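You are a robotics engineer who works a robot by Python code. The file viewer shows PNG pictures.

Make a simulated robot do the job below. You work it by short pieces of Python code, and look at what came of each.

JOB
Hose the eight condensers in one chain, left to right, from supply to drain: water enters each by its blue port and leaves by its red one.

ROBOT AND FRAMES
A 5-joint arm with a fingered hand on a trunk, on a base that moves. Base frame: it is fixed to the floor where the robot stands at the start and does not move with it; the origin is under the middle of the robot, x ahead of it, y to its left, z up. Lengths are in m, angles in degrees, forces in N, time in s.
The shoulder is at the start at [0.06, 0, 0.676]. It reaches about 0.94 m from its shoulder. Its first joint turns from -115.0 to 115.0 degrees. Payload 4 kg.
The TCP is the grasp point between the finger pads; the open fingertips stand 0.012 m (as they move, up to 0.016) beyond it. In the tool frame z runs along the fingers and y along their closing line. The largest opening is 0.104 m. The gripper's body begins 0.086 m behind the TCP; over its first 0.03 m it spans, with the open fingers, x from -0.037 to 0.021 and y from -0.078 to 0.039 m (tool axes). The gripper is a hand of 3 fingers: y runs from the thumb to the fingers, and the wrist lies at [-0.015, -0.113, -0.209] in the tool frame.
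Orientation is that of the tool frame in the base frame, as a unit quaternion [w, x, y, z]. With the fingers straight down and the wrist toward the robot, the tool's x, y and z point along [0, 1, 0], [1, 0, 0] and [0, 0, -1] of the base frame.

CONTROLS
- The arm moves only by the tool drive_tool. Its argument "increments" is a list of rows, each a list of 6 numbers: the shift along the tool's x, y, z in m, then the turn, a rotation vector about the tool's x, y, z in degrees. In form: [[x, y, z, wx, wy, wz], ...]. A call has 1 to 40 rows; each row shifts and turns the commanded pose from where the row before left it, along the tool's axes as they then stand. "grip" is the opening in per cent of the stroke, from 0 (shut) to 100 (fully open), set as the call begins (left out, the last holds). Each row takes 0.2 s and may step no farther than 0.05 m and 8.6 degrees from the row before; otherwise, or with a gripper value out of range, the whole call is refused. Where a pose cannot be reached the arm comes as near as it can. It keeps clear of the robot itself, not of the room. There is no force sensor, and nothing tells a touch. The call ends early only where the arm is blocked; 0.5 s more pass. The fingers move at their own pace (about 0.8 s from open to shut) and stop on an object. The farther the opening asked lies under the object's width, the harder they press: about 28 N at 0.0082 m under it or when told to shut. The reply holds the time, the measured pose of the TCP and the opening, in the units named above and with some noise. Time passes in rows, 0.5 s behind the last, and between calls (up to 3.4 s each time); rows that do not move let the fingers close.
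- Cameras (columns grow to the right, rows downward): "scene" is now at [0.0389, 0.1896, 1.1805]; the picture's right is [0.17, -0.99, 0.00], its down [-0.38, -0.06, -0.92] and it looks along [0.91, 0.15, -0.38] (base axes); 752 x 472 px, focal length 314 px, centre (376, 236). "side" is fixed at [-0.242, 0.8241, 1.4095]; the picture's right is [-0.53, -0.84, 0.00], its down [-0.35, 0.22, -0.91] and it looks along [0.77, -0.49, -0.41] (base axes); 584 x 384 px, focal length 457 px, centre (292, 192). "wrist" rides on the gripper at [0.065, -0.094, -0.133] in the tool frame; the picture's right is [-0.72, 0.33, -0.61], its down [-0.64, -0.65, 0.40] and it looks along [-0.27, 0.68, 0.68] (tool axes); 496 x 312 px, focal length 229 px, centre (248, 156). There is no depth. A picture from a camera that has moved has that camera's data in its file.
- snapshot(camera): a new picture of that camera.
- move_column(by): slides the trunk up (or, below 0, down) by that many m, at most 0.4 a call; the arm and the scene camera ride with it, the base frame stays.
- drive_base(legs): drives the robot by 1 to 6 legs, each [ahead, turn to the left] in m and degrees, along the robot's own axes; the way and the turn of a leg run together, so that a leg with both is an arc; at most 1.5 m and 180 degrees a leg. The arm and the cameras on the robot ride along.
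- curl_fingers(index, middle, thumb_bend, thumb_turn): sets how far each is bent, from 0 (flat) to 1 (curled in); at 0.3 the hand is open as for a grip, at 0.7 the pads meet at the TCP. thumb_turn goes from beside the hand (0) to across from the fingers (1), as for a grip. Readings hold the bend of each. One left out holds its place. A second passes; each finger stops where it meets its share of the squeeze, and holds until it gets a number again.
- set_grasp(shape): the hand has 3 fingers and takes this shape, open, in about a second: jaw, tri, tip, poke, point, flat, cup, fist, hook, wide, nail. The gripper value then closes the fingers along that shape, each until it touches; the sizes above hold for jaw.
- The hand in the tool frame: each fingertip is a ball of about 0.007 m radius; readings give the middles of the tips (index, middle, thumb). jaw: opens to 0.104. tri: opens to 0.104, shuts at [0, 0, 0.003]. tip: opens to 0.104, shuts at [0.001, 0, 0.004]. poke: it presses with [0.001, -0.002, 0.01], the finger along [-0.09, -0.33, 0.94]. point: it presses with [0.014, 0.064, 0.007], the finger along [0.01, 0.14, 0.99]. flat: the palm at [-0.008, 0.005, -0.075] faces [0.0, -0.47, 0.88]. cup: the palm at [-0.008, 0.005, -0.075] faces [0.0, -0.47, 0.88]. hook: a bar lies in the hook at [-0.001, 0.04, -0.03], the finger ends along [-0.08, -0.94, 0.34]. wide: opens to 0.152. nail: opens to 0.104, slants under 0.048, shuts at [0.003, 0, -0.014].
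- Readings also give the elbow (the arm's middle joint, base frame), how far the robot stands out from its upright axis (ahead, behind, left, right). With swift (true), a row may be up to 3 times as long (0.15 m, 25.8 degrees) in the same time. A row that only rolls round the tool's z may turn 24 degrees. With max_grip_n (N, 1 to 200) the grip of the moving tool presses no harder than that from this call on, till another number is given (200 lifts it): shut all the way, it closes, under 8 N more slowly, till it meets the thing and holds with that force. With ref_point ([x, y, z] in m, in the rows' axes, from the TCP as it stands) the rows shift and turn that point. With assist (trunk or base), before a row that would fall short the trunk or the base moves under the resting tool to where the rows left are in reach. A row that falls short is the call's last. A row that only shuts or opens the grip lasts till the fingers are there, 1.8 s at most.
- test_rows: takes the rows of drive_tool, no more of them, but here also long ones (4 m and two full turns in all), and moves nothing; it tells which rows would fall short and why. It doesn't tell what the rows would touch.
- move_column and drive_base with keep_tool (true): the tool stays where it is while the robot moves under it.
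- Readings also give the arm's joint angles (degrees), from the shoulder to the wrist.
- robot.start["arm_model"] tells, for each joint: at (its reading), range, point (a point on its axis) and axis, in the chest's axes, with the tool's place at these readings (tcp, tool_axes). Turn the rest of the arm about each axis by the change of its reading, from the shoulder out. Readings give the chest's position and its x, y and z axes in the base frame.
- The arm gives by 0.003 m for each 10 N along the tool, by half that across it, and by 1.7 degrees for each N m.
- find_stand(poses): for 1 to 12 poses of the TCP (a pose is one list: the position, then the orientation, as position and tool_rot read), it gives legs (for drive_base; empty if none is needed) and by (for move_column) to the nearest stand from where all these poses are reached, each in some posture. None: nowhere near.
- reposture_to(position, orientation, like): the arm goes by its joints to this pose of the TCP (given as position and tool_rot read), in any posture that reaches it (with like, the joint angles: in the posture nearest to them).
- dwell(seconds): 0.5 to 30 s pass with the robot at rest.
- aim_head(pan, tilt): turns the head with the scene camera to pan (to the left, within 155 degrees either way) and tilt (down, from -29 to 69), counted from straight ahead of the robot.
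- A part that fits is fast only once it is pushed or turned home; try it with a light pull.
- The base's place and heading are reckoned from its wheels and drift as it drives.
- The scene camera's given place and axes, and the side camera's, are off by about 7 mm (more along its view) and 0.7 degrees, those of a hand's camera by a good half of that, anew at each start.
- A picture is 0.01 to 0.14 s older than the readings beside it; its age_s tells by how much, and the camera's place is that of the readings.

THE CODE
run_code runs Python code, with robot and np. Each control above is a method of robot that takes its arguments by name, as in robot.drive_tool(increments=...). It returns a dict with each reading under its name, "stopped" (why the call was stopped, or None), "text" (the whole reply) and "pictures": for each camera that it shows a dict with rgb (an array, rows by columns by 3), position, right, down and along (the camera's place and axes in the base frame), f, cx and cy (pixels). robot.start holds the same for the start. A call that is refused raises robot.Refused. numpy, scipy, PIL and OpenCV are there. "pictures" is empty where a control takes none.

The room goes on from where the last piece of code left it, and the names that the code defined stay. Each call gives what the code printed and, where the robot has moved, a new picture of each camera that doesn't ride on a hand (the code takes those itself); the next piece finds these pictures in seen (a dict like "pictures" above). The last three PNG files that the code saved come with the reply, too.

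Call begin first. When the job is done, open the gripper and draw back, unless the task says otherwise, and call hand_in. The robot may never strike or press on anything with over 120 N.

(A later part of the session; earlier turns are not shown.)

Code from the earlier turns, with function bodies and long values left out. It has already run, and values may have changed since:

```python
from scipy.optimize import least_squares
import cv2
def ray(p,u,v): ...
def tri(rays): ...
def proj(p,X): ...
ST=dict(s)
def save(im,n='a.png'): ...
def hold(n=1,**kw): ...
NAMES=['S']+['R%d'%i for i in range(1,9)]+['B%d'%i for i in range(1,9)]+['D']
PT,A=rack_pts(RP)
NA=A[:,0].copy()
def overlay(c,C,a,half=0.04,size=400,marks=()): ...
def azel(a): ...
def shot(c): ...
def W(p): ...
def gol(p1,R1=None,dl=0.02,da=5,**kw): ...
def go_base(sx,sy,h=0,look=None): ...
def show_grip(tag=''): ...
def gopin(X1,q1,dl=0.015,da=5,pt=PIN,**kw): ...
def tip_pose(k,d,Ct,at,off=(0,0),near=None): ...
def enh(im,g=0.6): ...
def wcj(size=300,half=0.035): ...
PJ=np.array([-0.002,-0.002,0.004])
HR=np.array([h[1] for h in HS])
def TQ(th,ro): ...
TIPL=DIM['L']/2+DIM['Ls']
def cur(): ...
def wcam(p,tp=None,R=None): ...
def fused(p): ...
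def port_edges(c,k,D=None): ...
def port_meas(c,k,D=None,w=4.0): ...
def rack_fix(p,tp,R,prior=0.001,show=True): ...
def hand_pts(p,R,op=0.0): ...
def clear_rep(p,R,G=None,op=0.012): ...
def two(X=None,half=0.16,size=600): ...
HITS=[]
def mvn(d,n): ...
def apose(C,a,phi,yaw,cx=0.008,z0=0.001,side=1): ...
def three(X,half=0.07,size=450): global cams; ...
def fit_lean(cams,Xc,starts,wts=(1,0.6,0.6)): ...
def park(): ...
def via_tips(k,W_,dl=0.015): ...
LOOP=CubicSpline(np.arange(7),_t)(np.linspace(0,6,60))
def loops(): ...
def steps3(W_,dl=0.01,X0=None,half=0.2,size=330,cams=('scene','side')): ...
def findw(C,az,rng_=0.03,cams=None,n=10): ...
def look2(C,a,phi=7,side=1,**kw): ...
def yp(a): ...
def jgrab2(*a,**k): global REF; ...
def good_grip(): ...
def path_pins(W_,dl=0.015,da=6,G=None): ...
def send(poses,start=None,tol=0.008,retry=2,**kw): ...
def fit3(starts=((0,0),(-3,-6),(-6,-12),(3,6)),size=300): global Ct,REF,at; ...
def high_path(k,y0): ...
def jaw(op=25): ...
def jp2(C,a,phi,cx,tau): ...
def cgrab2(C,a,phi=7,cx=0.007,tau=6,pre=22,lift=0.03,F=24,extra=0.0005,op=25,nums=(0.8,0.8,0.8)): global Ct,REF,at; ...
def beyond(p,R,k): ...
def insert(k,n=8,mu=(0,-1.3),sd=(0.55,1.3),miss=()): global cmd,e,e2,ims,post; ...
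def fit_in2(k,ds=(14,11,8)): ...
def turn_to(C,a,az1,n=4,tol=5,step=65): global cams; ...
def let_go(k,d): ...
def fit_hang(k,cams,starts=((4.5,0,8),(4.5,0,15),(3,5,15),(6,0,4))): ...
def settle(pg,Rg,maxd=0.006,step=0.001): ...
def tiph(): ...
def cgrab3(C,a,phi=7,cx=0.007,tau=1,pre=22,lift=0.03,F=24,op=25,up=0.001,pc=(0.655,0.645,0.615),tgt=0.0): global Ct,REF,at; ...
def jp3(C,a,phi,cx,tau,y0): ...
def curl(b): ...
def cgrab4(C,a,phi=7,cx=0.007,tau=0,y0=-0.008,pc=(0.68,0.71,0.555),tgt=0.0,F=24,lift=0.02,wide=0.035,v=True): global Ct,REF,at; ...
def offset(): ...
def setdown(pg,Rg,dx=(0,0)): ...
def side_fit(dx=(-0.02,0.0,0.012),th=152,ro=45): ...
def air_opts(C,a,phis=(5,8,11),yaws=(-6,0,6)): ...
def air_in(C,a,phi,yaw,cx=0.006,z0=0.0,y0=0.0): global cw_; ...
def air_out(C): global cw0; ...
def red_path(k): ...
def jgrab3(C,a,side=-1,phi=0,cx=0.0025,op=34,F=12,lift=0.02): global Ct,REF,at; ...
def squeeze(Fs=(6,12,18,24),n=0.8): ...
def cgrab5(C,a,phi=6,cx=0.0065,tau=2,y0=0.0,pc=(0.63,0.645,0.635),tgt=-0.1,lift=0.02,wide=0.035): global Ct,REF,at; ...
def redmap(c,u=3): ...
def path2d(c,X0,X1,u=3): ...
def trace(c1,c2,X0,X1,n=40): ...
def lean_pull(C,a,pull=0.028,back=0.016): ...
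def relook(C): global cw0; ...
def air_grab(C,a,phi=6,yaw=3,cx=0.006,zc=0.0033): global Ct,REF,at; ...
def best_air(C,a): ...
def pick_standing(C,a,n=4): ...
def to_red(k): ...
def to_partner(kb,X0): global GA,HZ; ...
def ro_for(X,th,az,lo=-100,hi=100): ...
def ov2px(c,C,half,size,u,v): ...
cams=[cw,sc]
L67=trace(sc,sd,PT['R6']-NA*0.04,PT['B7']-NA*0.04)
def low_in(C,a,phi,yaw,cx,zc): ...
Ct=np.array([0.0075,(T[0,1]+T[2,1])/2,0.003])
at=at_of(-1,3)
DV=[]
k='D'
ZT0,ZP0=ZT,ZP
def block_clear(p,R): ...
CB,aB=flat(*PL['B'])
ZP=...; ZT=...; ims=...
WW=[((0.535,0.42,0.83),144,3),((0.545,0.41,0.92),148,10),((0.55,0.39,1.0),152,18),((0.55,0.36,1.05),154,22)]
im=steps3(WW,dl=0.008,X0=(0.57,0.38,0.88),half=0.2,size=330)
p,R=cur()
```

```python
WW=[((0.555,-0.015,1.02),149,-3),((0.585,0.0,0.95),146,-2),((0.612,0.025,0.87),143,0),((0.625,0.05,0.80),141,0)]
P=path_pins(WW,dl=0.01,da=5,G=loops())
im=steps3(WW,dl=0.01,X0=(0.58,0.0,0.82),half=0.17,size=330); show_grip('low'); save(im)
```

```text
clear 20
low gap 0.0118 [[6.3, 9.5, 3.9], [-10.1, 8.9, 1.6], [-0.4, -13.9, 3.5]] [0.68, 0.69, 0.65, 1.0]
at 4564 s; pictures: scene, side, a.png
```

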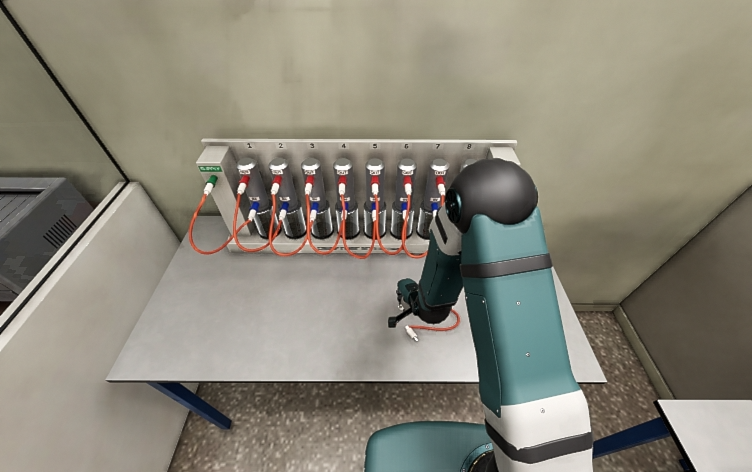

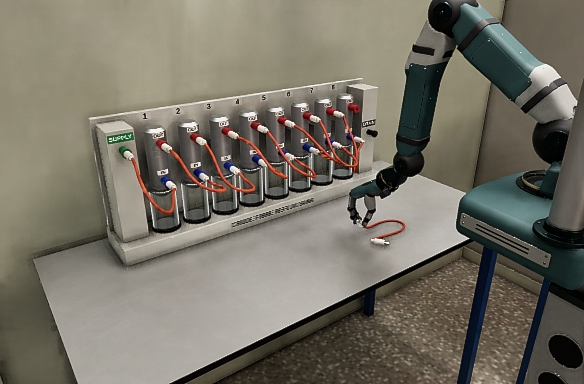

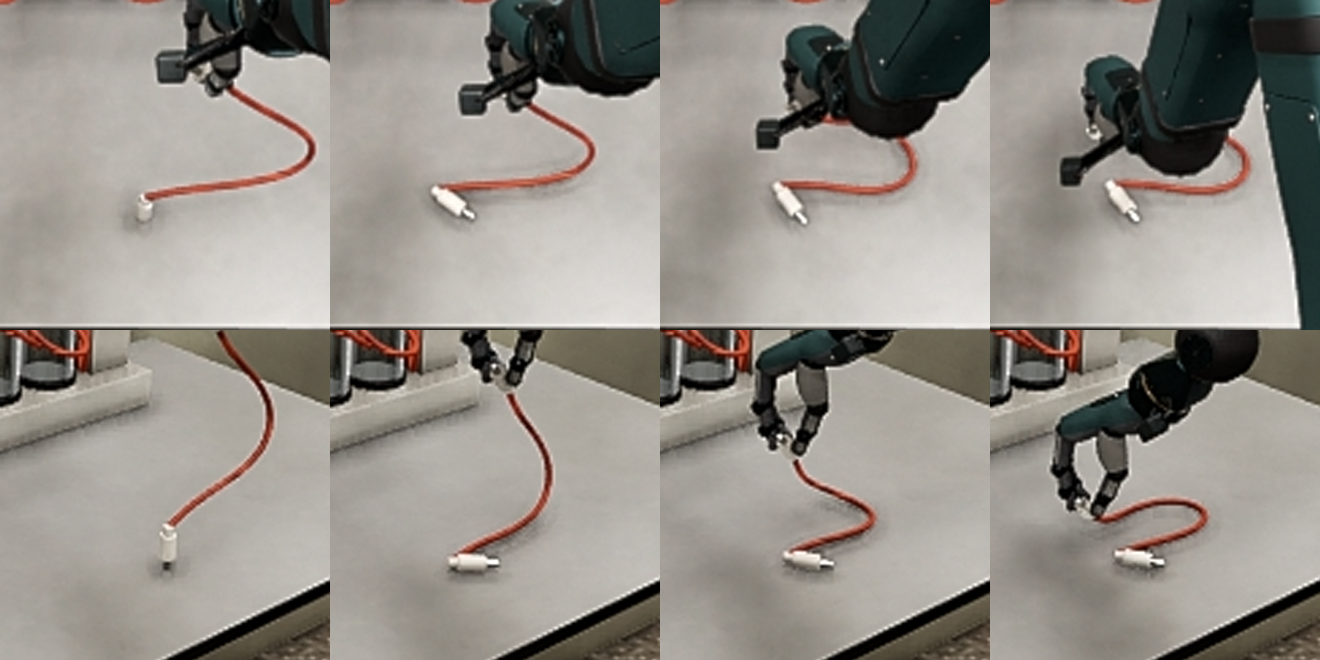

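```python
send(path_pins([((0.627,0.058,0.772),141,0)],dl=0.006,da=5)); hold(1,max_grip_n=5); hold(2,grip=24); hold(1); i1=wcj()
p,R=cur(); gol(p+[-0.012,-0.012,0.035],R,dl=0.01); hold(1); cw=W(shot('wrist')); sd=W(shot('side'))
C,a,s=findw((0.627,0.058),100,0.012,cams=[cw,sd]); print(jp3(C,a,6,0.0065,2,0)[0])
save(np.hstack([cv2.resize(i1,(312,312)),cw['rgb'],overlay(cw,C,a,0.05,312),overlay(sd,C,a,0.05,312)]))
```

```text
found [0.6325 0.0627 0.7585] az 104.7 [69.7, 42.7]
-8.194016429552011
at 4569 s; pictures: scene, side, a.png
```

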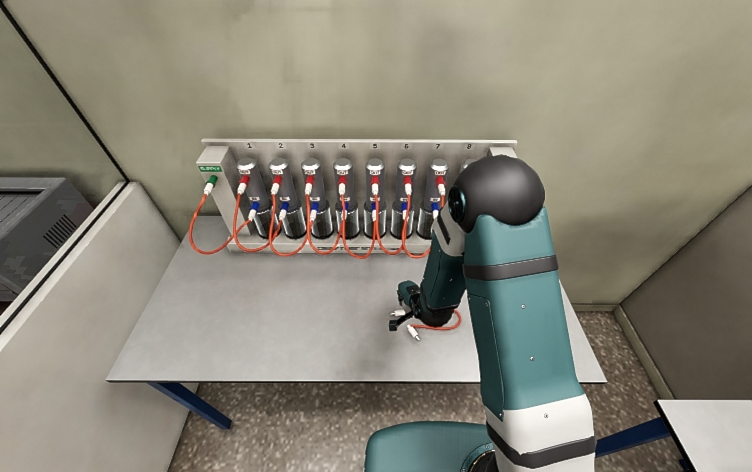

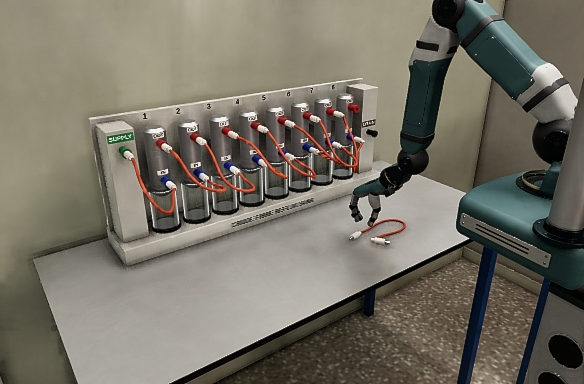

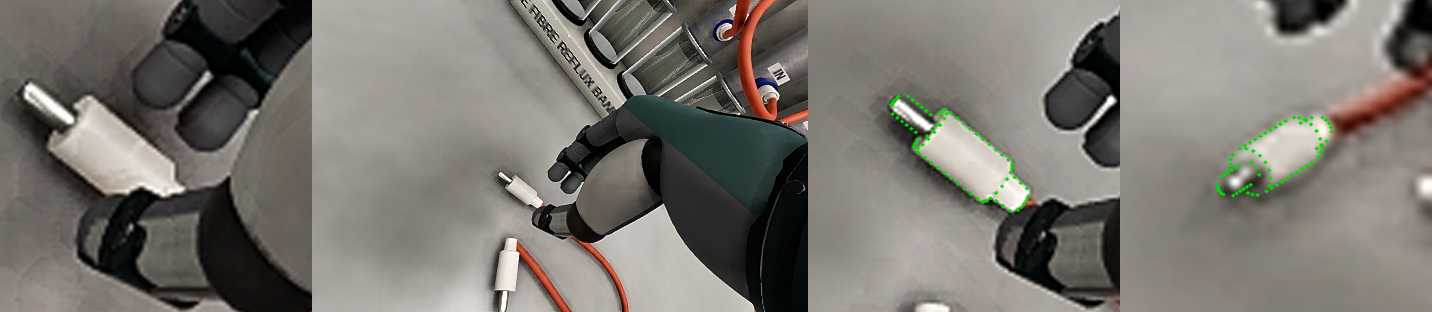

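```python
send(path_pins([((0.58,0.03,0.86),146,0),((0.54,0.0,1.0),155,0),((0.53,-0.02,1.12),165,0)],dl=0.03,da=7,G=loops()),tol=0.02); park(); go_base(0.205,-0.135,0)
send(path_pins([((0.55,-0.02,1.12),165,0),((0.565,0.01,0.97),152,3),((0.605,0.045,0.84),143,5)],dl=0.03,da=7,G=loops()),tol=0.02); jaw(30)
C,a,im,s,cw=look2(C,a,7); save(np.hstack([im,cv2.resize(cw['rgb'],(636,400))]))
```

```text
clear 48
locate n [10] shift mm/deg [ 0.02  1.03 -0.56] med px 0.09
locate n [11] shift mm/deg [ 0.    0.24 -0.01] med px 0.10
shoulder [ 0.2042 -0.1368  1.1422] [ 0.1443 -0.1359 -0.8728]
clear 35
look [0.631  0.0633 0.7585] az 104.2 [72.8] yaw off -1.6
at 4594 s; pictures: scene, side, a.png
```

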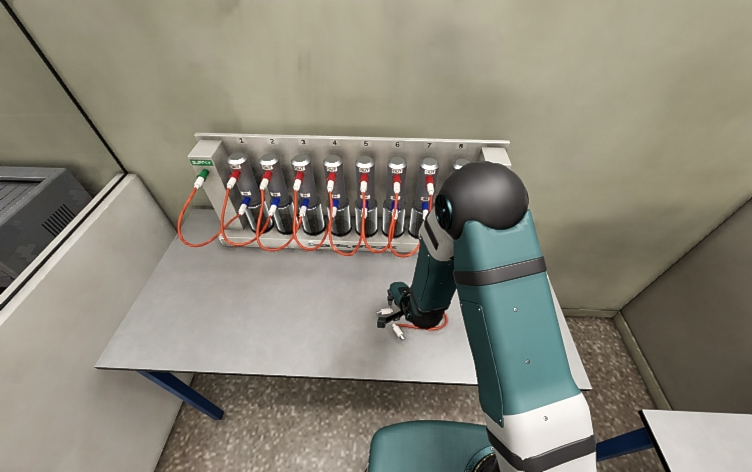

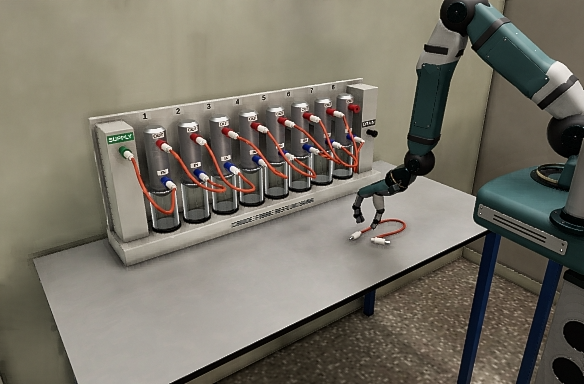

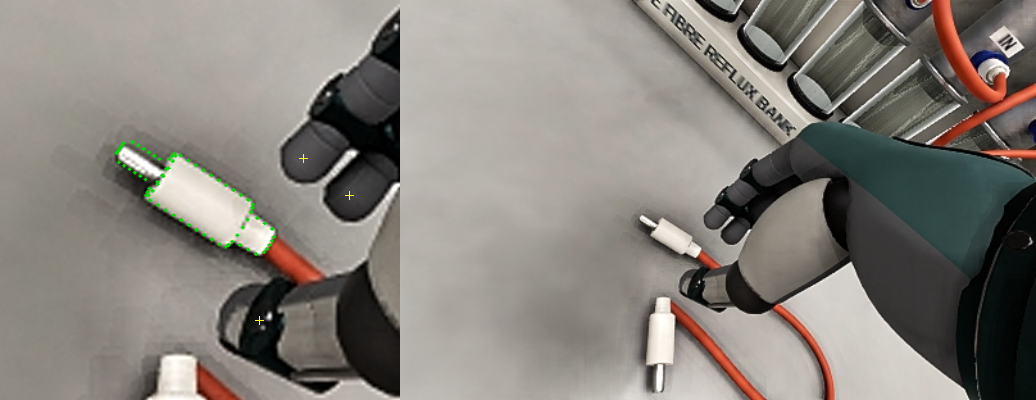

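```python
pg,Rg,ims=cgrab5(C,a); save(np.hstack(ims))
```

```text
yaw off 0 [-23.  53. 125. -37.   9.] table -1 rack 176 hose 80
sunk [2.4 0.2 0.1] 1
F24 gap 0.0098 [[4.7, 9.6, 2.0], [-11.1, 5.4, -0.2], [2.3, -15.3, 3.6]] [0.7, 0.72, 0.67, 1.0]
up gap 0.0098 [[5.7, 8.9, 2.5], [-10.8, 4.8, -0.1], [2.3, -15.3, 3.6]] [0.7, 0.72, 0.67, 1.0]
in hand [ 9.4 -3.2  4.5] yaw 6.2 phi 6.5 beta 8.9 [44.5, 44.8, 40.6] gap 0.0098 [74, 73, 74]
offset 0.8
at 4605 s; pictures: scene, side, a.png
```

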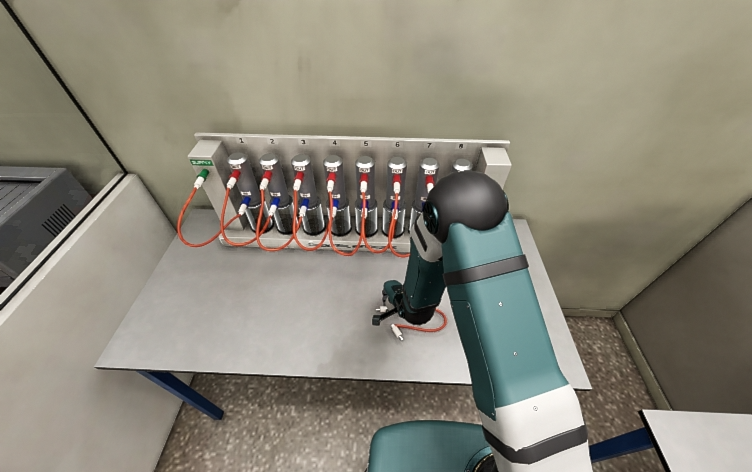

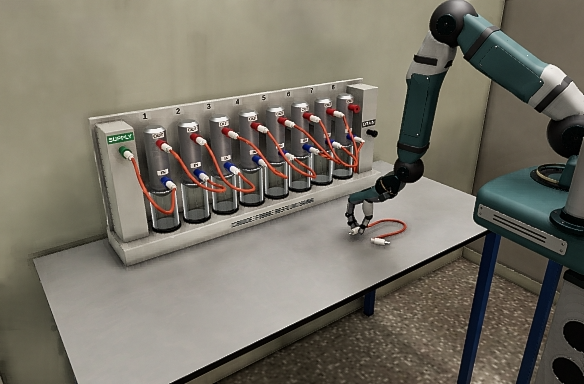

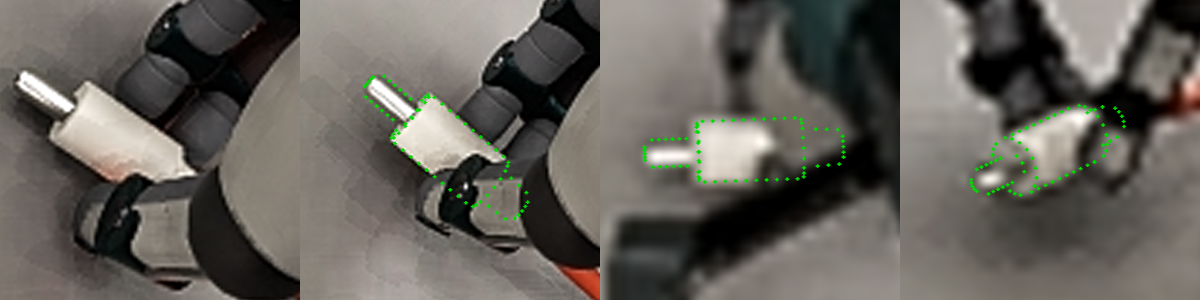

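```python
sc=W(shot('scene'))
for uv in [(527,220),(590,387)]:
    o,d=ray(sc,*uv); print((o+d*(ZT-o[2])/d[2]).round(3))
WW=[((0.61,0.05,0.85),143,9),((0.585,0.03,0.95),146,14),((0.58,0.0,1.06),146,24)]
send(path_pins(WW,dl=0.01,da=4,G=loops()),tol=0.02); show_grip('hang'); assert ST['finger_gap']>0.007
send(path_pins([((0.62,-0.12,1.075),138,45),((0.70,-0.215,1.07),124,66)],dl=0.01,da=4,G=loops()),tol=0.02); show_grip('mid')
send(path_pins([((PT[k][0]-0.095,PT[k][1]-0.005,1.06),117,72)],dl=0.01,da=4,G=loops()),tol=0.02); hold(2)
im=fit3(size=400); print('offset %.1f'%offset()); show_grip('front'); save(im)
for d in (0.014,0,-0.016):
    o=tip_pose('D',d,Ct,at,off=(0,0),near=np.array([-10,30,70,70,95])); print(d,o[2].round(0),round(o[3],1),block_clear(o[0],o[1]),clear_rep(o[0],o[1],loops()))
```

```text
[ 1.077 -0.444  0.75 ]
[ 0.475 -0.472  0.75 ]
clear 28
hang gap 0.009 [[5.7, 8.9, 2.5], [-10.8, 4.8, -0.1], [2.3, -15.3, 3.6]] [0.7, 0.72, 0.67, 1.0]
clear 97
mid gap 0.0094 [[5.2, 9.3, 2.0], [-10.8, 4.8, -0.1], [2.3, -15.3, 3.6]] [0.7, 0.72, 0.67, 1.0]
clear 132
in hand [ 9.9 -3.4  4.5] yaw 5.8 phi 4.3 beta 6.9 [43.5, 42.0, 38.6] gap 0.0094 [73, 73, 75, 70]
offset 1.1
front gap 0.0094 [[5.2, 9.3, 2.0], [-10.8, 4.8, -0.1], [2.3, -15.3, 3.6]] [0.7, 0.72, 0.67, 1.0]
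0.014 [11. 48. 74. 51. 73.] 29.9 (29, np.int64(66), array([ -3.,   1., 181.])) table 177 rack -15 hose 69
0 [10. 50. 70. 53. 73.] 25.8 (19, np.int64(66), array([ 11.,   1., 181.])) table 177 rack -29 hose 68
-0.016 [10. 53. 64. 55. 74.] 21.2 (13, np.int64(66), array([ 27.,   0., 181.])) table 177 rack -45 hose 69
at 4621 s; pictures: scene, side, a.png
```

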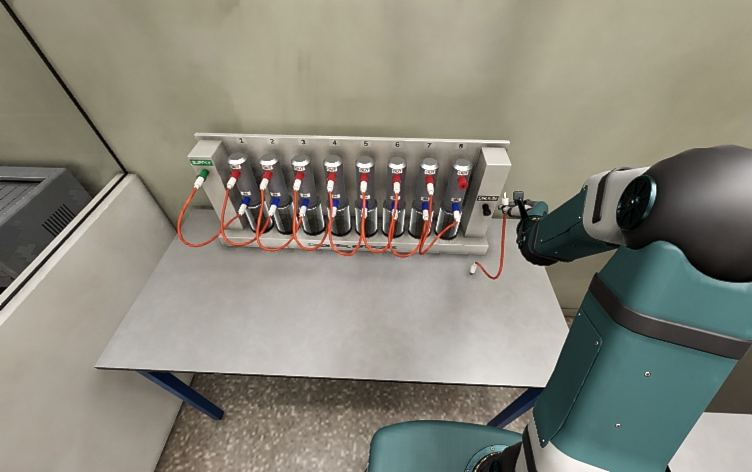

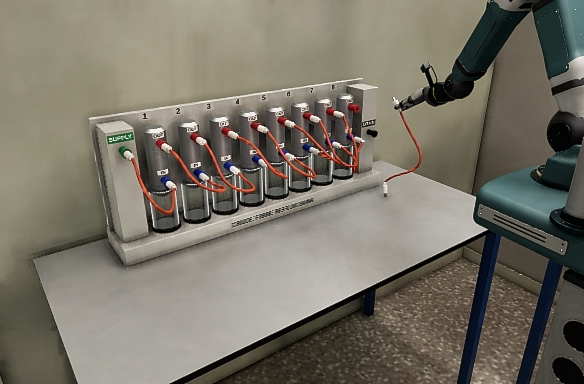

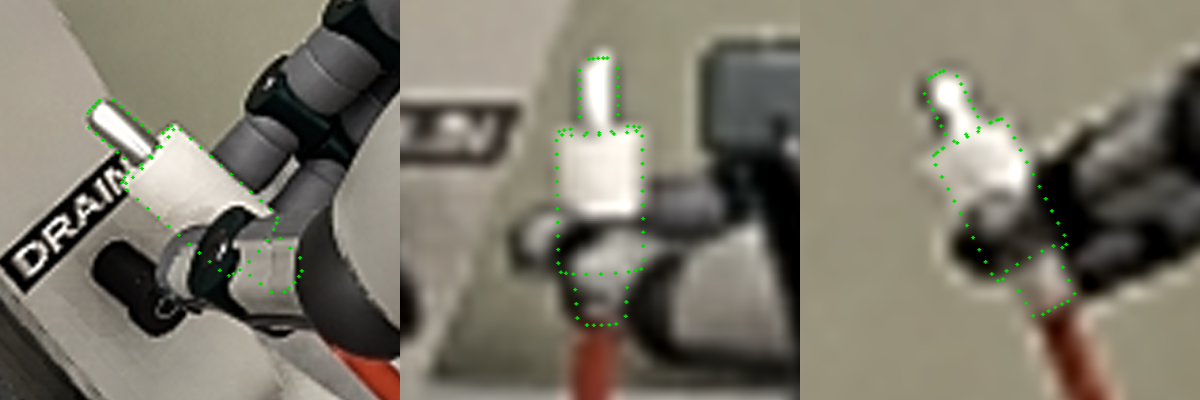

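```python
via_tips(k,[(0.03,0.025,0.07),(0.018,0.025,0.04),(0.016,0.012,0.012),(0.013,0,0)]); show_grip('at')
done,im=insert(k,n=7,mu=(0.0,-0.5),sd=(0.7,1.3)); print(done); save(im)
```

```text
at gap 0.0092 [[5.2, 9.3, 2.0], [-10.8, 4.8, -0.1], [3.7, -14.1, 3.9]] [0.7, 0.72, 0.67, 1.0]
peck (np.float64(0.0), np.float64(-0.6)) from [-2.9  0.3 -0.6] rigid [ 0.3 -0.5 -0.7] seen [ 0.1 -0.3 -0.8] [-0.6  1.7] 39.0 0.0093
peck (np.float64(0.0), np.float64(0.4)) from [-2.6 -0.5  0. ] rigid [ 0.3 -0.1 -0.5] seen [ 0.3 -0.8  0.1] [-2.4  4.3] 30.6 0.0093
peck (np.float64(0.0), np.float64(-1.6)) from [-2.1  0.2 -1.7] rigid [ 0.1  0.4 -2.2] seen [-0.   0.6 -2.7] [-0.6  2. ] 38.8 0.0092
peck (np.float64(0.2), np.float64(0.6)) from [-2.8 -0.3  0.5] rigid [ 0.3 -0.   0.7] seen [ 0.3 -0.7  1. ] [-2.2  4.2] 31.0 0.0092
peck (np.float64(0.8), np.float64(-0.4)) from [-3.1 -0.1 -0.2] rigid [ 0.3  0.2 -0.8] seen [ 0.3 -0.1 -0.5] [-2.3  4.5] 31.6 0.0092
peck (np.float64(-0.6), np.float64(-1.6)) from [-3.3 -0.2 -2.3] rigid [ 0.3  0.  -2.1] seen [ 0.1  0.2 -2.3] [-0.8  2.3] 40.7 0.0092
peck (np.float64(0.8), np.float64(0.2)) from [-2.9  0.6 -0.1] rigid [0.3 0.7 0.3] seen [0.1 0.7 0.7] [-0.9  2.9] 40.5 0.0092
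entered False
False
at 4650 s; pictures: scene, side, a.png
```

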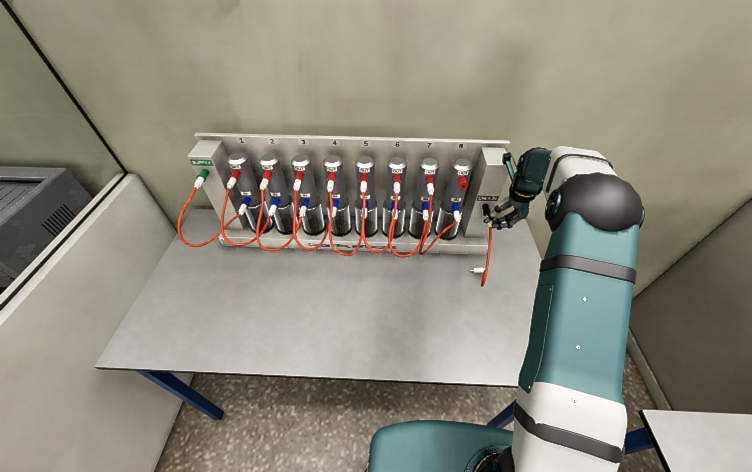

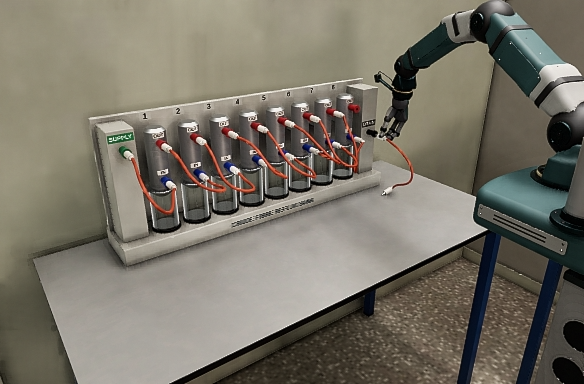

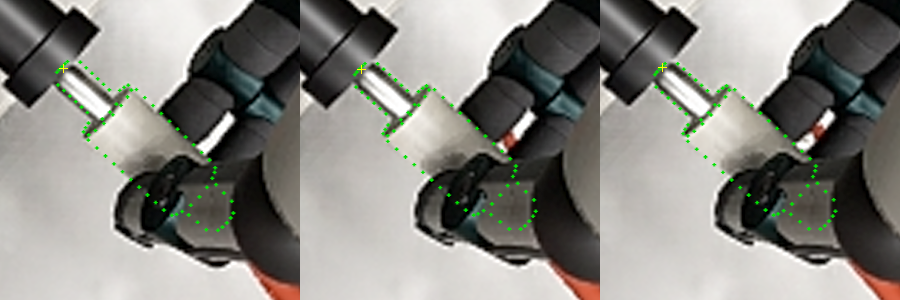

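```python
for h in HITS[-9:]: print(h)
for i in range(3):
    p=shot('wrist'); tp,R=fused(p); tp2=rack_fix(p,tp,R,0.002,True); print('raw',((tp+R@(Ct+at*TIPL)-PT[k])@A*1000).round(1),'fixed',((tp2+R@(Ct+at*TIPL)-PT[k])@A*1000).round(1))
c=wcam(p,tp2,R); print({n:len(port_meas(c,n,w=1.2) or []) for n in NAMES[-12:]})
print(Ct,yp(at))
im=fit3(size=400); print(((tp2+R@(Ct+at*TIPL)-PT[k])@A*1000).round(1))
sd=W(shot('side')); sc=W(shot('scene'))
save(np.vstack([im,np.hstack([overlay(cc,PT[k],None,0.03,400,marks=[PT[k]]) for cc in (c,sc,sd)])]))
```

```text
('R3', array([-3.68, -0.22, -0.77]), array([ 1.89,  0.06, -0.85]), array([ -6.,  44.,  64.,  73., 102.]))
('B5', array([-3.28,  0.03,  1.2 ]), array([1.39, 1.31, 0.45]), array([12., 45., 81., 42., 79.]))
('R4', array([-1.77, -0.05, -0.58]), array([ 1.05, -0.36, -0.46]), array([ 2., 42., 67., 70., 87.]))
('B6', array([-3.33,  0.91, -2.03]), array([ 1.59,  1.32, -1.88]), array([ 1., 44., 82., 41., 83.]))
('R5', array([-2.69, -0.15, -0.42]), array([ 1.97, -0.  , -0.97]), array([-8., 44., 63., 72., 97.]))
('B7', array([-1.93,  0.06, -1.23]), array([ 1.69, -0.42, -0.57]), array([10., 50., 70., 56., 85.]))
('R6', array([-2.61,  0.22, -0.88]), array([ 0.96,  0.04, -0.14]), array([ 1., 47., 58., 75., 77.]))
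('B8', array([-3.07, -0.24, -0.77]), array([ 1.54, -0.65, -1.06]), array([ 8., 48., 75., 47., 80.]))
('R7', array([-2.63,  0.1 ,  0.27]), array([0.73, 0.23, 0.06]), array([-1., 41., 70., 62., 92.]))
rack_fix 39 shift [-0.67  0.27  0.58] med px 0.65
raw [-1.2  0.8 -0.2] fixed [-1.8  1.   0.3]
rack_fix 39 shift [-0.69  0.25  0.6 ] med px 0.64
raw [-1.2  0.8 -0.2] fixed [-1.8  1.   0.4]
rack_fix 39 shift [-0.68  0.26  0.59] med px 0.64
raw [-1.2  0.8 -0.2] fixed [-1.8  1.   0.3]
{'R6': 0, 'R7': 0, 'R8': 0, 'B1': 0, 'B2': 0, 'B3': 0, 'B4': 0, 'B5': 0, 'B6': 0, 'B7': 0, 'B8': 17, 'D': 22}
[ 0.0096 -0.0038  0.0044] (np.float64(5.028692778772886), np.float64(1.9409696438995023))
in hand [ 9.5 -3.7  4.7] yaw 4.7 phi 0.6 beta 3.3 [45.1, 21.7, 21.5] gap 0.0092 [62, 58, 59, 59]
[-1.9  0.9  0.7]
at 4653 s; pictures: a.png
```

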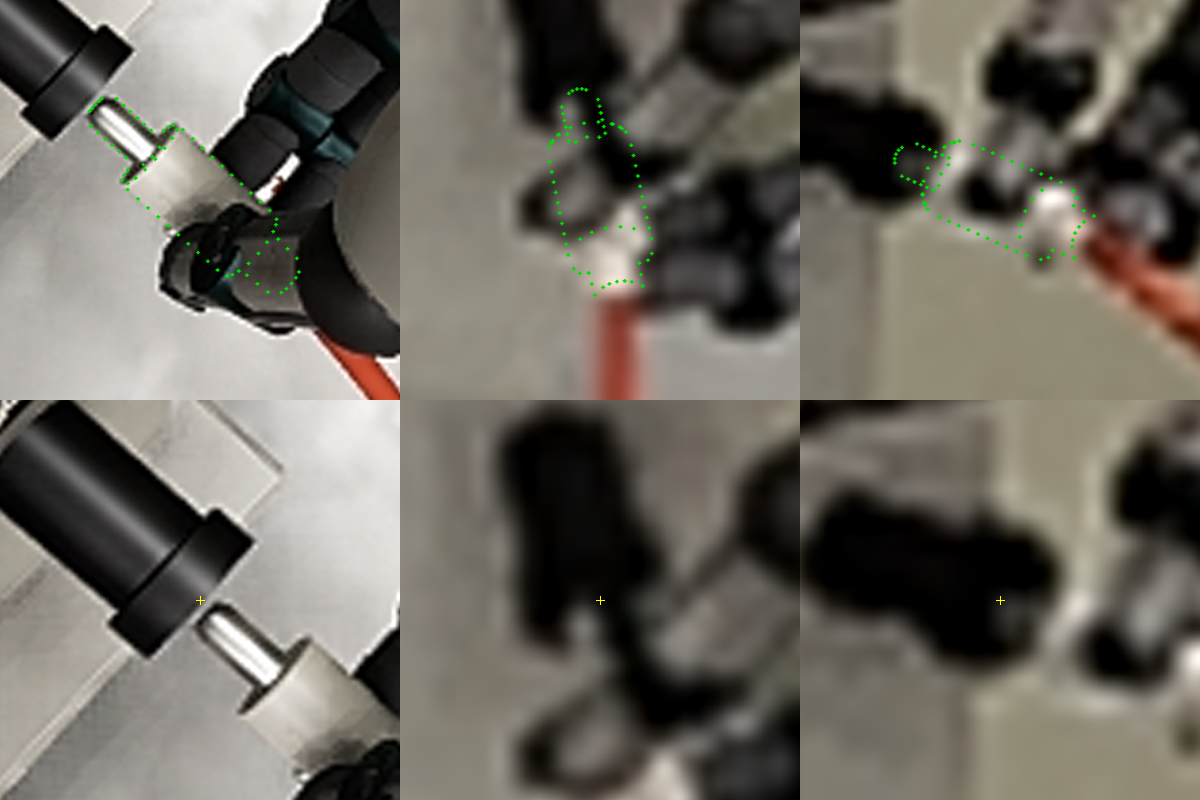

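```python
rack_fix_old=rack_fix
def rack_fix(p,tp,R,prior=0.001,show=True):
    t0=tp.copy(); c=wcam(p,tp,R)
    for w in (3.0,1.2):
        M=[]; isD=[]
        for n_ in NAMES:
            m=port_meas(c,n_,w=w) or []; M+=m; isD+=[n_=='D']*len(m)
        if len(M)<10: print('rack_fix: few edges',len(M)); return tp
        P=np.array([m[0] for m in M]);n=np.array([m[1] for m in M]);uv=np.array([m[2] for m in M]); isD=np.array(isD,float)
        def res(x): return np.concatenate([(((proj(c,P-x[:3])-uv)*n).sum(1)-isD*x[3]*1000)/0.7,(tp+x[:3]-t0)/prior,[x[3]*1000/1.0]])
        so=least_squares(res,np.zeros(4),loss='soft_l1',x_scale=0.001); tp=tp+so.x[:3]; c['position']=c['position']+so.x[:3]
    if show: print('rack_fix',len(M),'shift',((tp-t0)@A*1000).round(2),'D edge px %.2f'%(so.x[3]*1000),'med px %.2f'%(np.median(np.abs(so.fun[:-4]))*0.7),'D %.2f'%(np.median(np.abs(so.fun[:-4][isD>0]))*0.7 if isD.any() else 0))
    return tp
for v in DV: rack_fix(v[0],*( (v[1],v[2]) ),0.002,True)
tp3=rack_fix(p,tp,R,0.002,True); print(((tp3+R@(Ct+at*TIPL)-PT[k])@A*1000).round(1))
c=wcam(p,tp3,R); ims=[]
for n_ in ('D','B8','R8'):
    P_,N_,T_=port_edges(c,n_,None); ims.append(enh(overlay(c,PT[n_]+NA*0.01,None,0.03,450,marks=list(P_)),0.8))
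save(np.vstack([np.hstack(ims),np.hstack([cv2.resize(c['rgb'],(715,450)),np.zeros((450,635,3),np.uint8)])]))
```

```text
rack_fix 64 shift [ 0.53  0.05 -0.33] D edge px 0.37 med px 0.20 D 0.18
rack_fix 48 shift [ 0.58  0.09 -0.36] D edge px 0.48 med px 0.18 D 0.11
rack_fix 39 shift [-0.34  0.4   0.3 ] D edge px 0.66 med px 0.42 D 0.20
[-1.6  1.   0.4]
at 4653 s; pictures: a.png
```

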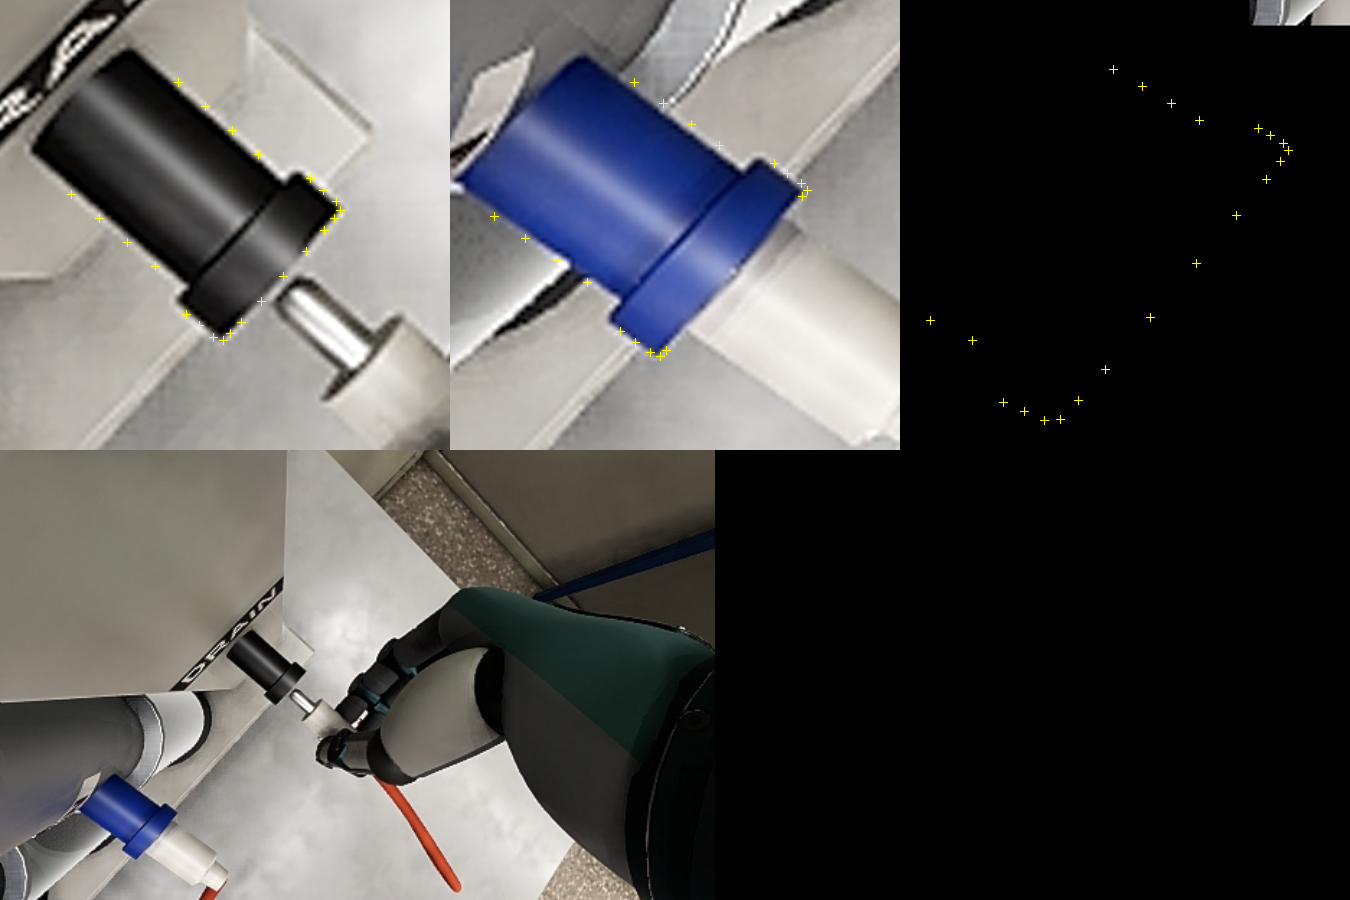

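```python
o=tip_pose('D',-0.016,Ct,at,off=(0,0),near=np.array([-10,30,70,70,95])); print(o[2].round(0),round(o[3],1),block_clear(o[0],o[1]))
done,im=insert(k,n=7,mu=(0.1,0.0),sd=(0.6,1.8),miss=[(-0.1,-0.7),(-0.5,0.0),(0.4,-2.2),(-0.4,0.7),(-0.1,-0.35),(0,-2.3),(0.65,0.3)]); print(done); save(im)
```

```text
[10. 57. 58. 62. 72.] 16.2 (10, np.int64(66), array([ 38.,  -2., 179.]))
peck (np.float64(0.2), np.float64(1.6)) from [-2.7  0.1  1.7] rigid [2.2 0.3 1.1] seen [ 2.2 -0.1  1.8] [-0.2  0.3] 41.7 0.0092
entered True
start rigid [2.2 0.2 1.3] seen [ 2.5 -0.3  2.1] [-0.6  0.5] 39.8 0.0092
cmd 4.3 rigid [3.9 0.1 1.3] seen [ 4.  -0.3  2. ] [-0.6  0.3] 39.5 0.0092
cmd 6.8 rigid [ 5.1 -0.   1.5] seen [ 5.1 -0.4  2.3] [-0.4  0.3] 39.2 0.0092
cmd 9.3 rigid [8.  0.  1.6] seen [ 8.1 -0.5  2.5] [-0.4  0.3] 35.3 0.0092
cmd 11.3 rigid [ 8.7 -0.   1.2] seen [ 8.7 -0.6  2.3] [-0.7  0.7] 34.7 0.0092
cmd 13.3 rigid [10.  -0.1  1.2] seen [ 9.8 -0.5  2.4] [-0.7  0.9] 31.9 0.0092
cmd 15.3 rigid [10.8 -0.3  0.7] seen [11.4 -0.7  2.1] [-1.   1.3] 28.1 0.0092
cmd 17.3 rigid [14.  -0.1  0.7] seen [14.  -0.3  0.9] [ 0.  -1.1] 21.4 0.0092
cmd 19.3 rigid [14.9 -0.2  0.5] seen [15.  -0.4  1.1] [-0.2 -0.4] 19.3 0.0092
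cmd 21.3 rigid [15.5 -0.1  1. ] seen [15.6 -0.   0.8] [ 0.5 -1.8] 18.1 0.0092
relaxed rigid [15.3 -0.   1.2] seen [16.1 -0.2  1.4] [-0.2 -0.5] 16.9 0.0091
pull rigid [14.8  0.1  1.3] seen [15.7 -0.1  1.4] [-0.1 -0.4] 17.0 0.009
D tip [14.5 -0.1  0.5] ang [0.2 1.2] [34.2]
seat 14.461222699483791
True
at 4671 s; pictures: scene, side, a.png
```

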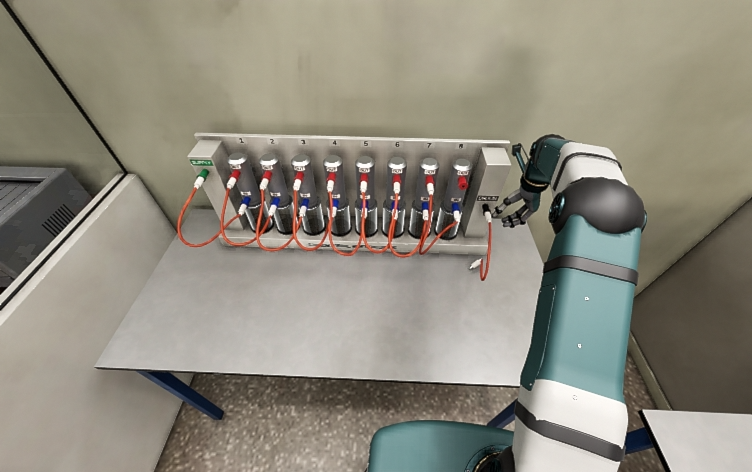

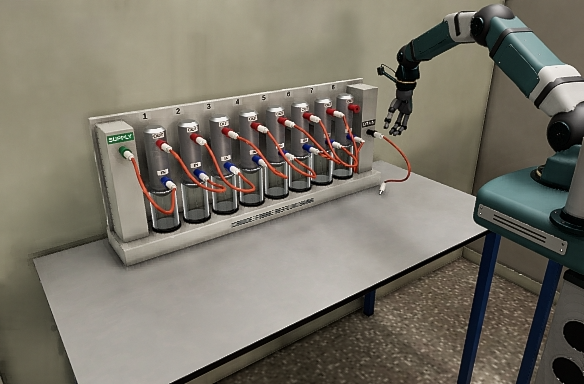

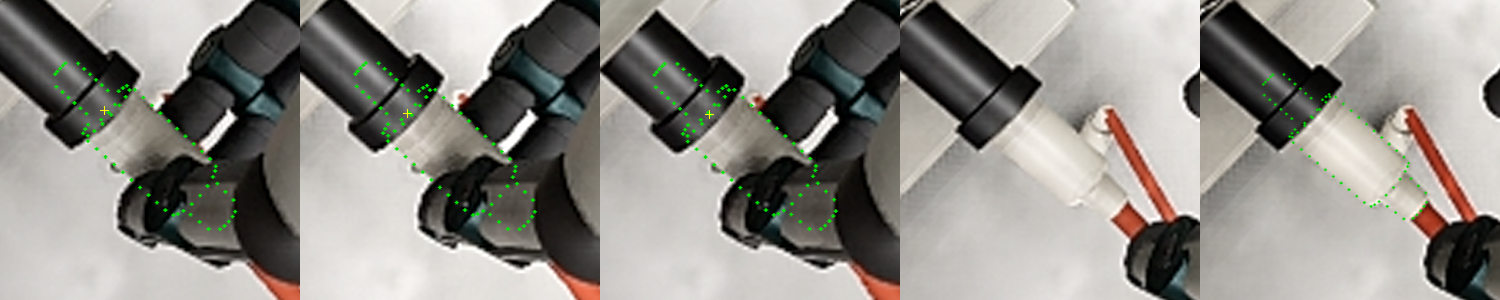

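```python
sc=W(shot('scene')); sd=W(shot('side')); X0,e_=tri([ray(sc,476,264.5),ray(sd,382.5,187)]); print(X0,e_)
y=PT[k][1]; mvn([-20,-10,45],4)
gopin([0.70,y-0.08,1.07],TQ(152,45),pt=PJ,dl=0.025,da=7)
gopin([0.60,y-0.05,1.04],TQ(160,15),pt=PJ,dl=0.025,da=7)
sc=W(shot('scene')); sd=W(shot('side'))
C,a,s=fit_lean([sc,sd],X0,[(150,-65),(110,-55),(130,-45),(90,-70)],wts=(1,1))
HZ=trace(sc,sd,PT[k]-NA*0.04,C-a*0.026); print(HZ[::4].round(3))
L78=trace(sc,sd,PT['R7']-NA*0.04,PT['B8']-NA*0.04); print(L78[::4].round(3))
save(np.hstack([overlay(c,np.array([0.77,y+0.06,0.88]),None,0.18,550,marks=list(HZ)+[C]+list(L78)) for c in (sc,sd)]+[np.vstack([overlay(c,C,a,0.04,275) for c in (sc,sd)])]))
```

```text
[ 0.8239 -0.2171  0.774 ] [0.0014, 0.0014]
[ 0.824  -0.2167  0.7763] [106.9 -60.2] [57.4, 44.8]
[ 0.8241 -0.2168  0.7762] [107.2 -59.9] [57.5, 44.7]
[ 0.8246 -0.2168  0.7759] [112.2 -56.9] [55.4, 45.8]
[ 0.8243 -0.2173  0.7765] [ 97.3 -65. ] [57.4, 43.7]
[[ 0.839 -0.218  0.949]
 [ 0.817 -0.216  0.944]
 [ 0.793 -0.214  0.938]
 [ 0.769 -0.212  0.932]
 [ 0.747 -0.209  0.924]
 [ 0.728 -0.206  0.914]
 [ 0.712 -0.205  0.899]
 [ 0.716 -0.21   0.86 ]
 [ 0.756 -0.216  0.822]
 [ 0.799 -0.225  0.805]]
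[[ 0.83  -0.035  1.046]
 [ 0.817 -0.034  1.027]
 [ 0.799 -0.036  1.007]
 [ 0.781 -0.033  0.987]
 [ 0.76  -0.026  0.968]
 [ 0.749 -0.021  0.938]
 [ 0.752 -0.028  0.9  ]
 [ 0.787 -0.056  0.898]
 [ 0.823 -0.084  0.899]
 [ 0.845 -0.111  0.916]]
at 4676 s; pictures: scene, side, a.png
```

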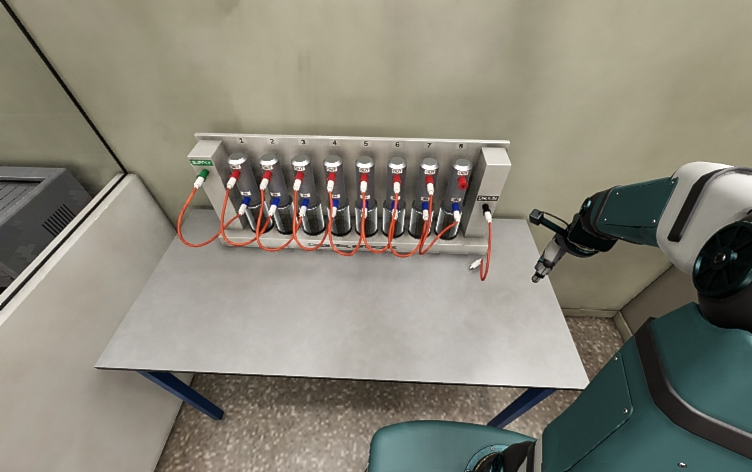

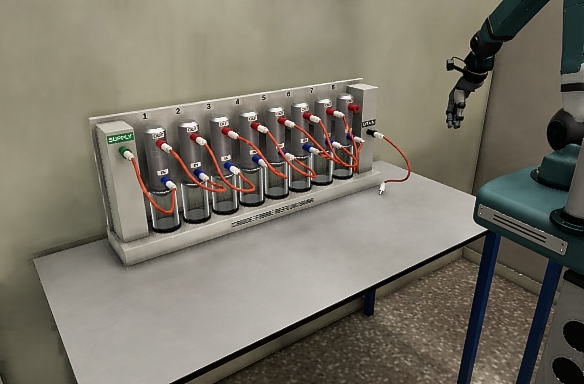

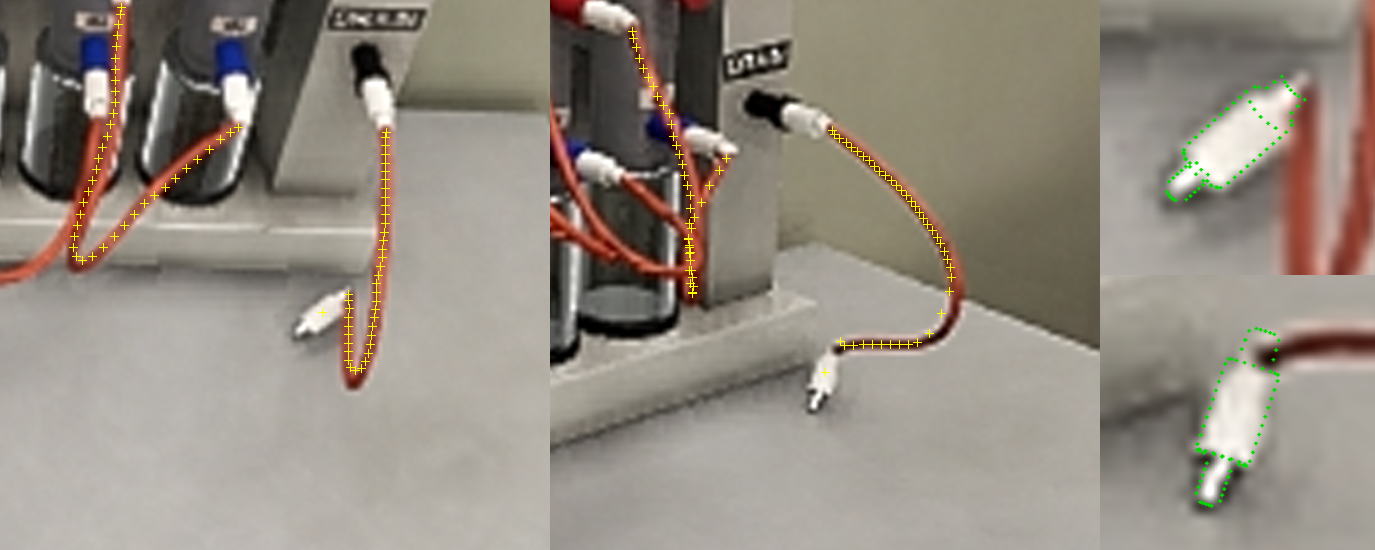

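```python
k='R8'
G0=np.vstack([loops()[:-2*len(LOOP)],L67,L78]); GA=np.vstack([G0,HZ])
for phi in (3,8,13):
    for yaw in (-4,2,8):
        try:
            pg,Rg,qg,m=apose(C,a,phi,yaw,0.0065,0.002); hp=hand_pts(pg,Rg,0.007); D_=np.linalg.norm(hp[:,None]-HZ[None],axis=-1)-HR[:,None]; i,j=np.unravel_index(D_.argmin(),D_.shape)
            need=0
            while (np.linalg.norm(hp[:,None]-(HZ[15:36]-[0,need,0])[None],axis=-1)-HR[:,None]).min()<0.004: need+=0.005
            print(phi,yaw,qg.round(0),round(qg[1:4].sum()),clear_rep(pg,Rg,G0,0.007),'own',round(D_.min()*1000),hp[i].round(3),HZ[j].round(3),'need',round(need,3))
        except Exception as ex: print(phi,yaw,'-')
```

```text
3 -4 [  5.  71. 104. -73. -57.] 103 table -4 rack 33 hose 83 own 7 [ 0.755 -0.197  0.807] [ 0.756 -0.216  0.822] need 0
3 2 [  4.  69. 104. -67. -62.] 107 table 5 rack 32 hose 82 own 3 [ 0.687 -0.182  0.856] [ 0.708 -0.206  0.878] need 0.005
3 8 [  4.  68. 105. -62. -67.] 110 table 16 rack 31 hose 81 own -3 [ 0.692 -0.18   0.863] [ 0.708 -0.206  0.878] need 0.01
8 -4 [  5.  69. 105. -66. -54.] 107 table 13 rack 32 hose 80 own -3 [ 0.688 -0.185  0.86 ] [ 0.708 -0.206  0.878] need 0.015
8 2 [  5.  67. 105. -60. -59.] 111 table 20 rack 30 hose 78 own -8 [ 0.694 -0.184  0.868] [ 0.708 -0.206  0.878] need 0.015
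8 8 [  4.  65. 105. -55. -63.] 115 table 19 rack 29 hose 77 own -11 [ 0.699 -0.182  0.875] [ 0.708 -0.206  0.878] need 0.02
13 -4 [  5.  66. 105. -59. -51.] 112 table 18 rack 28 hose 78 own -13 [ 0.695 -0.187  0.872] [ 0.708 -0.206  0.878] need 0.02
13 2 [  5.  64. 105. -53. -56.] 116 table 20 rack 26 hose 75 own -15 [ 0.702 -0.186  0.88 ] [ 0.708 -0.206  0.878] need 0.025
13 8 [  4.  63. 104. -47. -60.] 120 table 19 rack 25 hose 73 own -16 [ 0.708 -0.184  0.887] [ 0.706 -0.205  0.889] need 0.025
at 4676 s; pictures: none, as the robot has not moved
```

```python
WW=[((0.58,-0.15,1.01),160,10),((0.59,-0.11,0.90),148,-15),((0.64,-0.12,0.84),130,-40),((0.71,-0.145,0.82),117,-55),((0.77,-0.17,0.806),112,-58)]
P=path_pins(WW,dl=0.02,da=7,G=GA)
for p,R in P[::3]+P[-1:]: print(p.round(3),clear_rep(p,R,GA))
m=min(min((np.linalg.norm(hand_pts(p,R,0.012)[:,None]-GA[None],axis=-1)-HR[:,None]).min(),(hand_pts(p,R,0.012)[:,2]-HR).min()-ZT) for p,R in P)
if m>0.008:
    jaw(30); send(path_pins(WW[:3],dl=0.02,da=7),tol=0.015); send(path_pins(WW[3:],dl=0.015,da=7)); hold(1)
    im=three(C)
    C,a,s=fit_lean(cams,C,[tuple(azel(a)),(120,-60),(95,-60)],wts=(1,0.5,0.5))
    save(np.vstack([im,np.hstack([overlay(c,C,a,0.05,450) for c in cams])]))
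```

```text
clear 35
[ 0.601 -0.25   1.039] table 270 rack 219 hose 157
[ 0.592 -0.199  1.026] table 258 rack 220 hose 145
[ 0.583 -0.149  1.013] table 245 rack 222 hose 145
[ 0.588 -0.128  0.959] table 193 rack 222 hose 119
[ 0.592 -0.107  0.903] table 139 rack 224 hose 101
[ 0.62  -0.112  0.867] table 104 rack 204 hose 85
[ 0.657 -0.122  0.837] table 74 rack 179 hose 80
[ 0.708 -0.141  0.821] table 58 rack 137 hose 59
[ 0.753 -0.159  0.811] table 46 rack 95 hose 33
[ 0.768 -0.166  0.807] table 43 rack 80 hose 28
[ 0.8238 -0.2204  0.7753] [ 96.9 -53. ] [43.0, 27.8, 0.7]
[ 0.8238 -0.2204  0.7753] [ 97.2 -52.9] [43.1, 27.9, 0.8]
[ 0.8237 -0.2204  0.7753] [ 96.  -53.4] [43.0, 27.7, 0.7]
at 4686 s; pictures: scene, side, a.png
```

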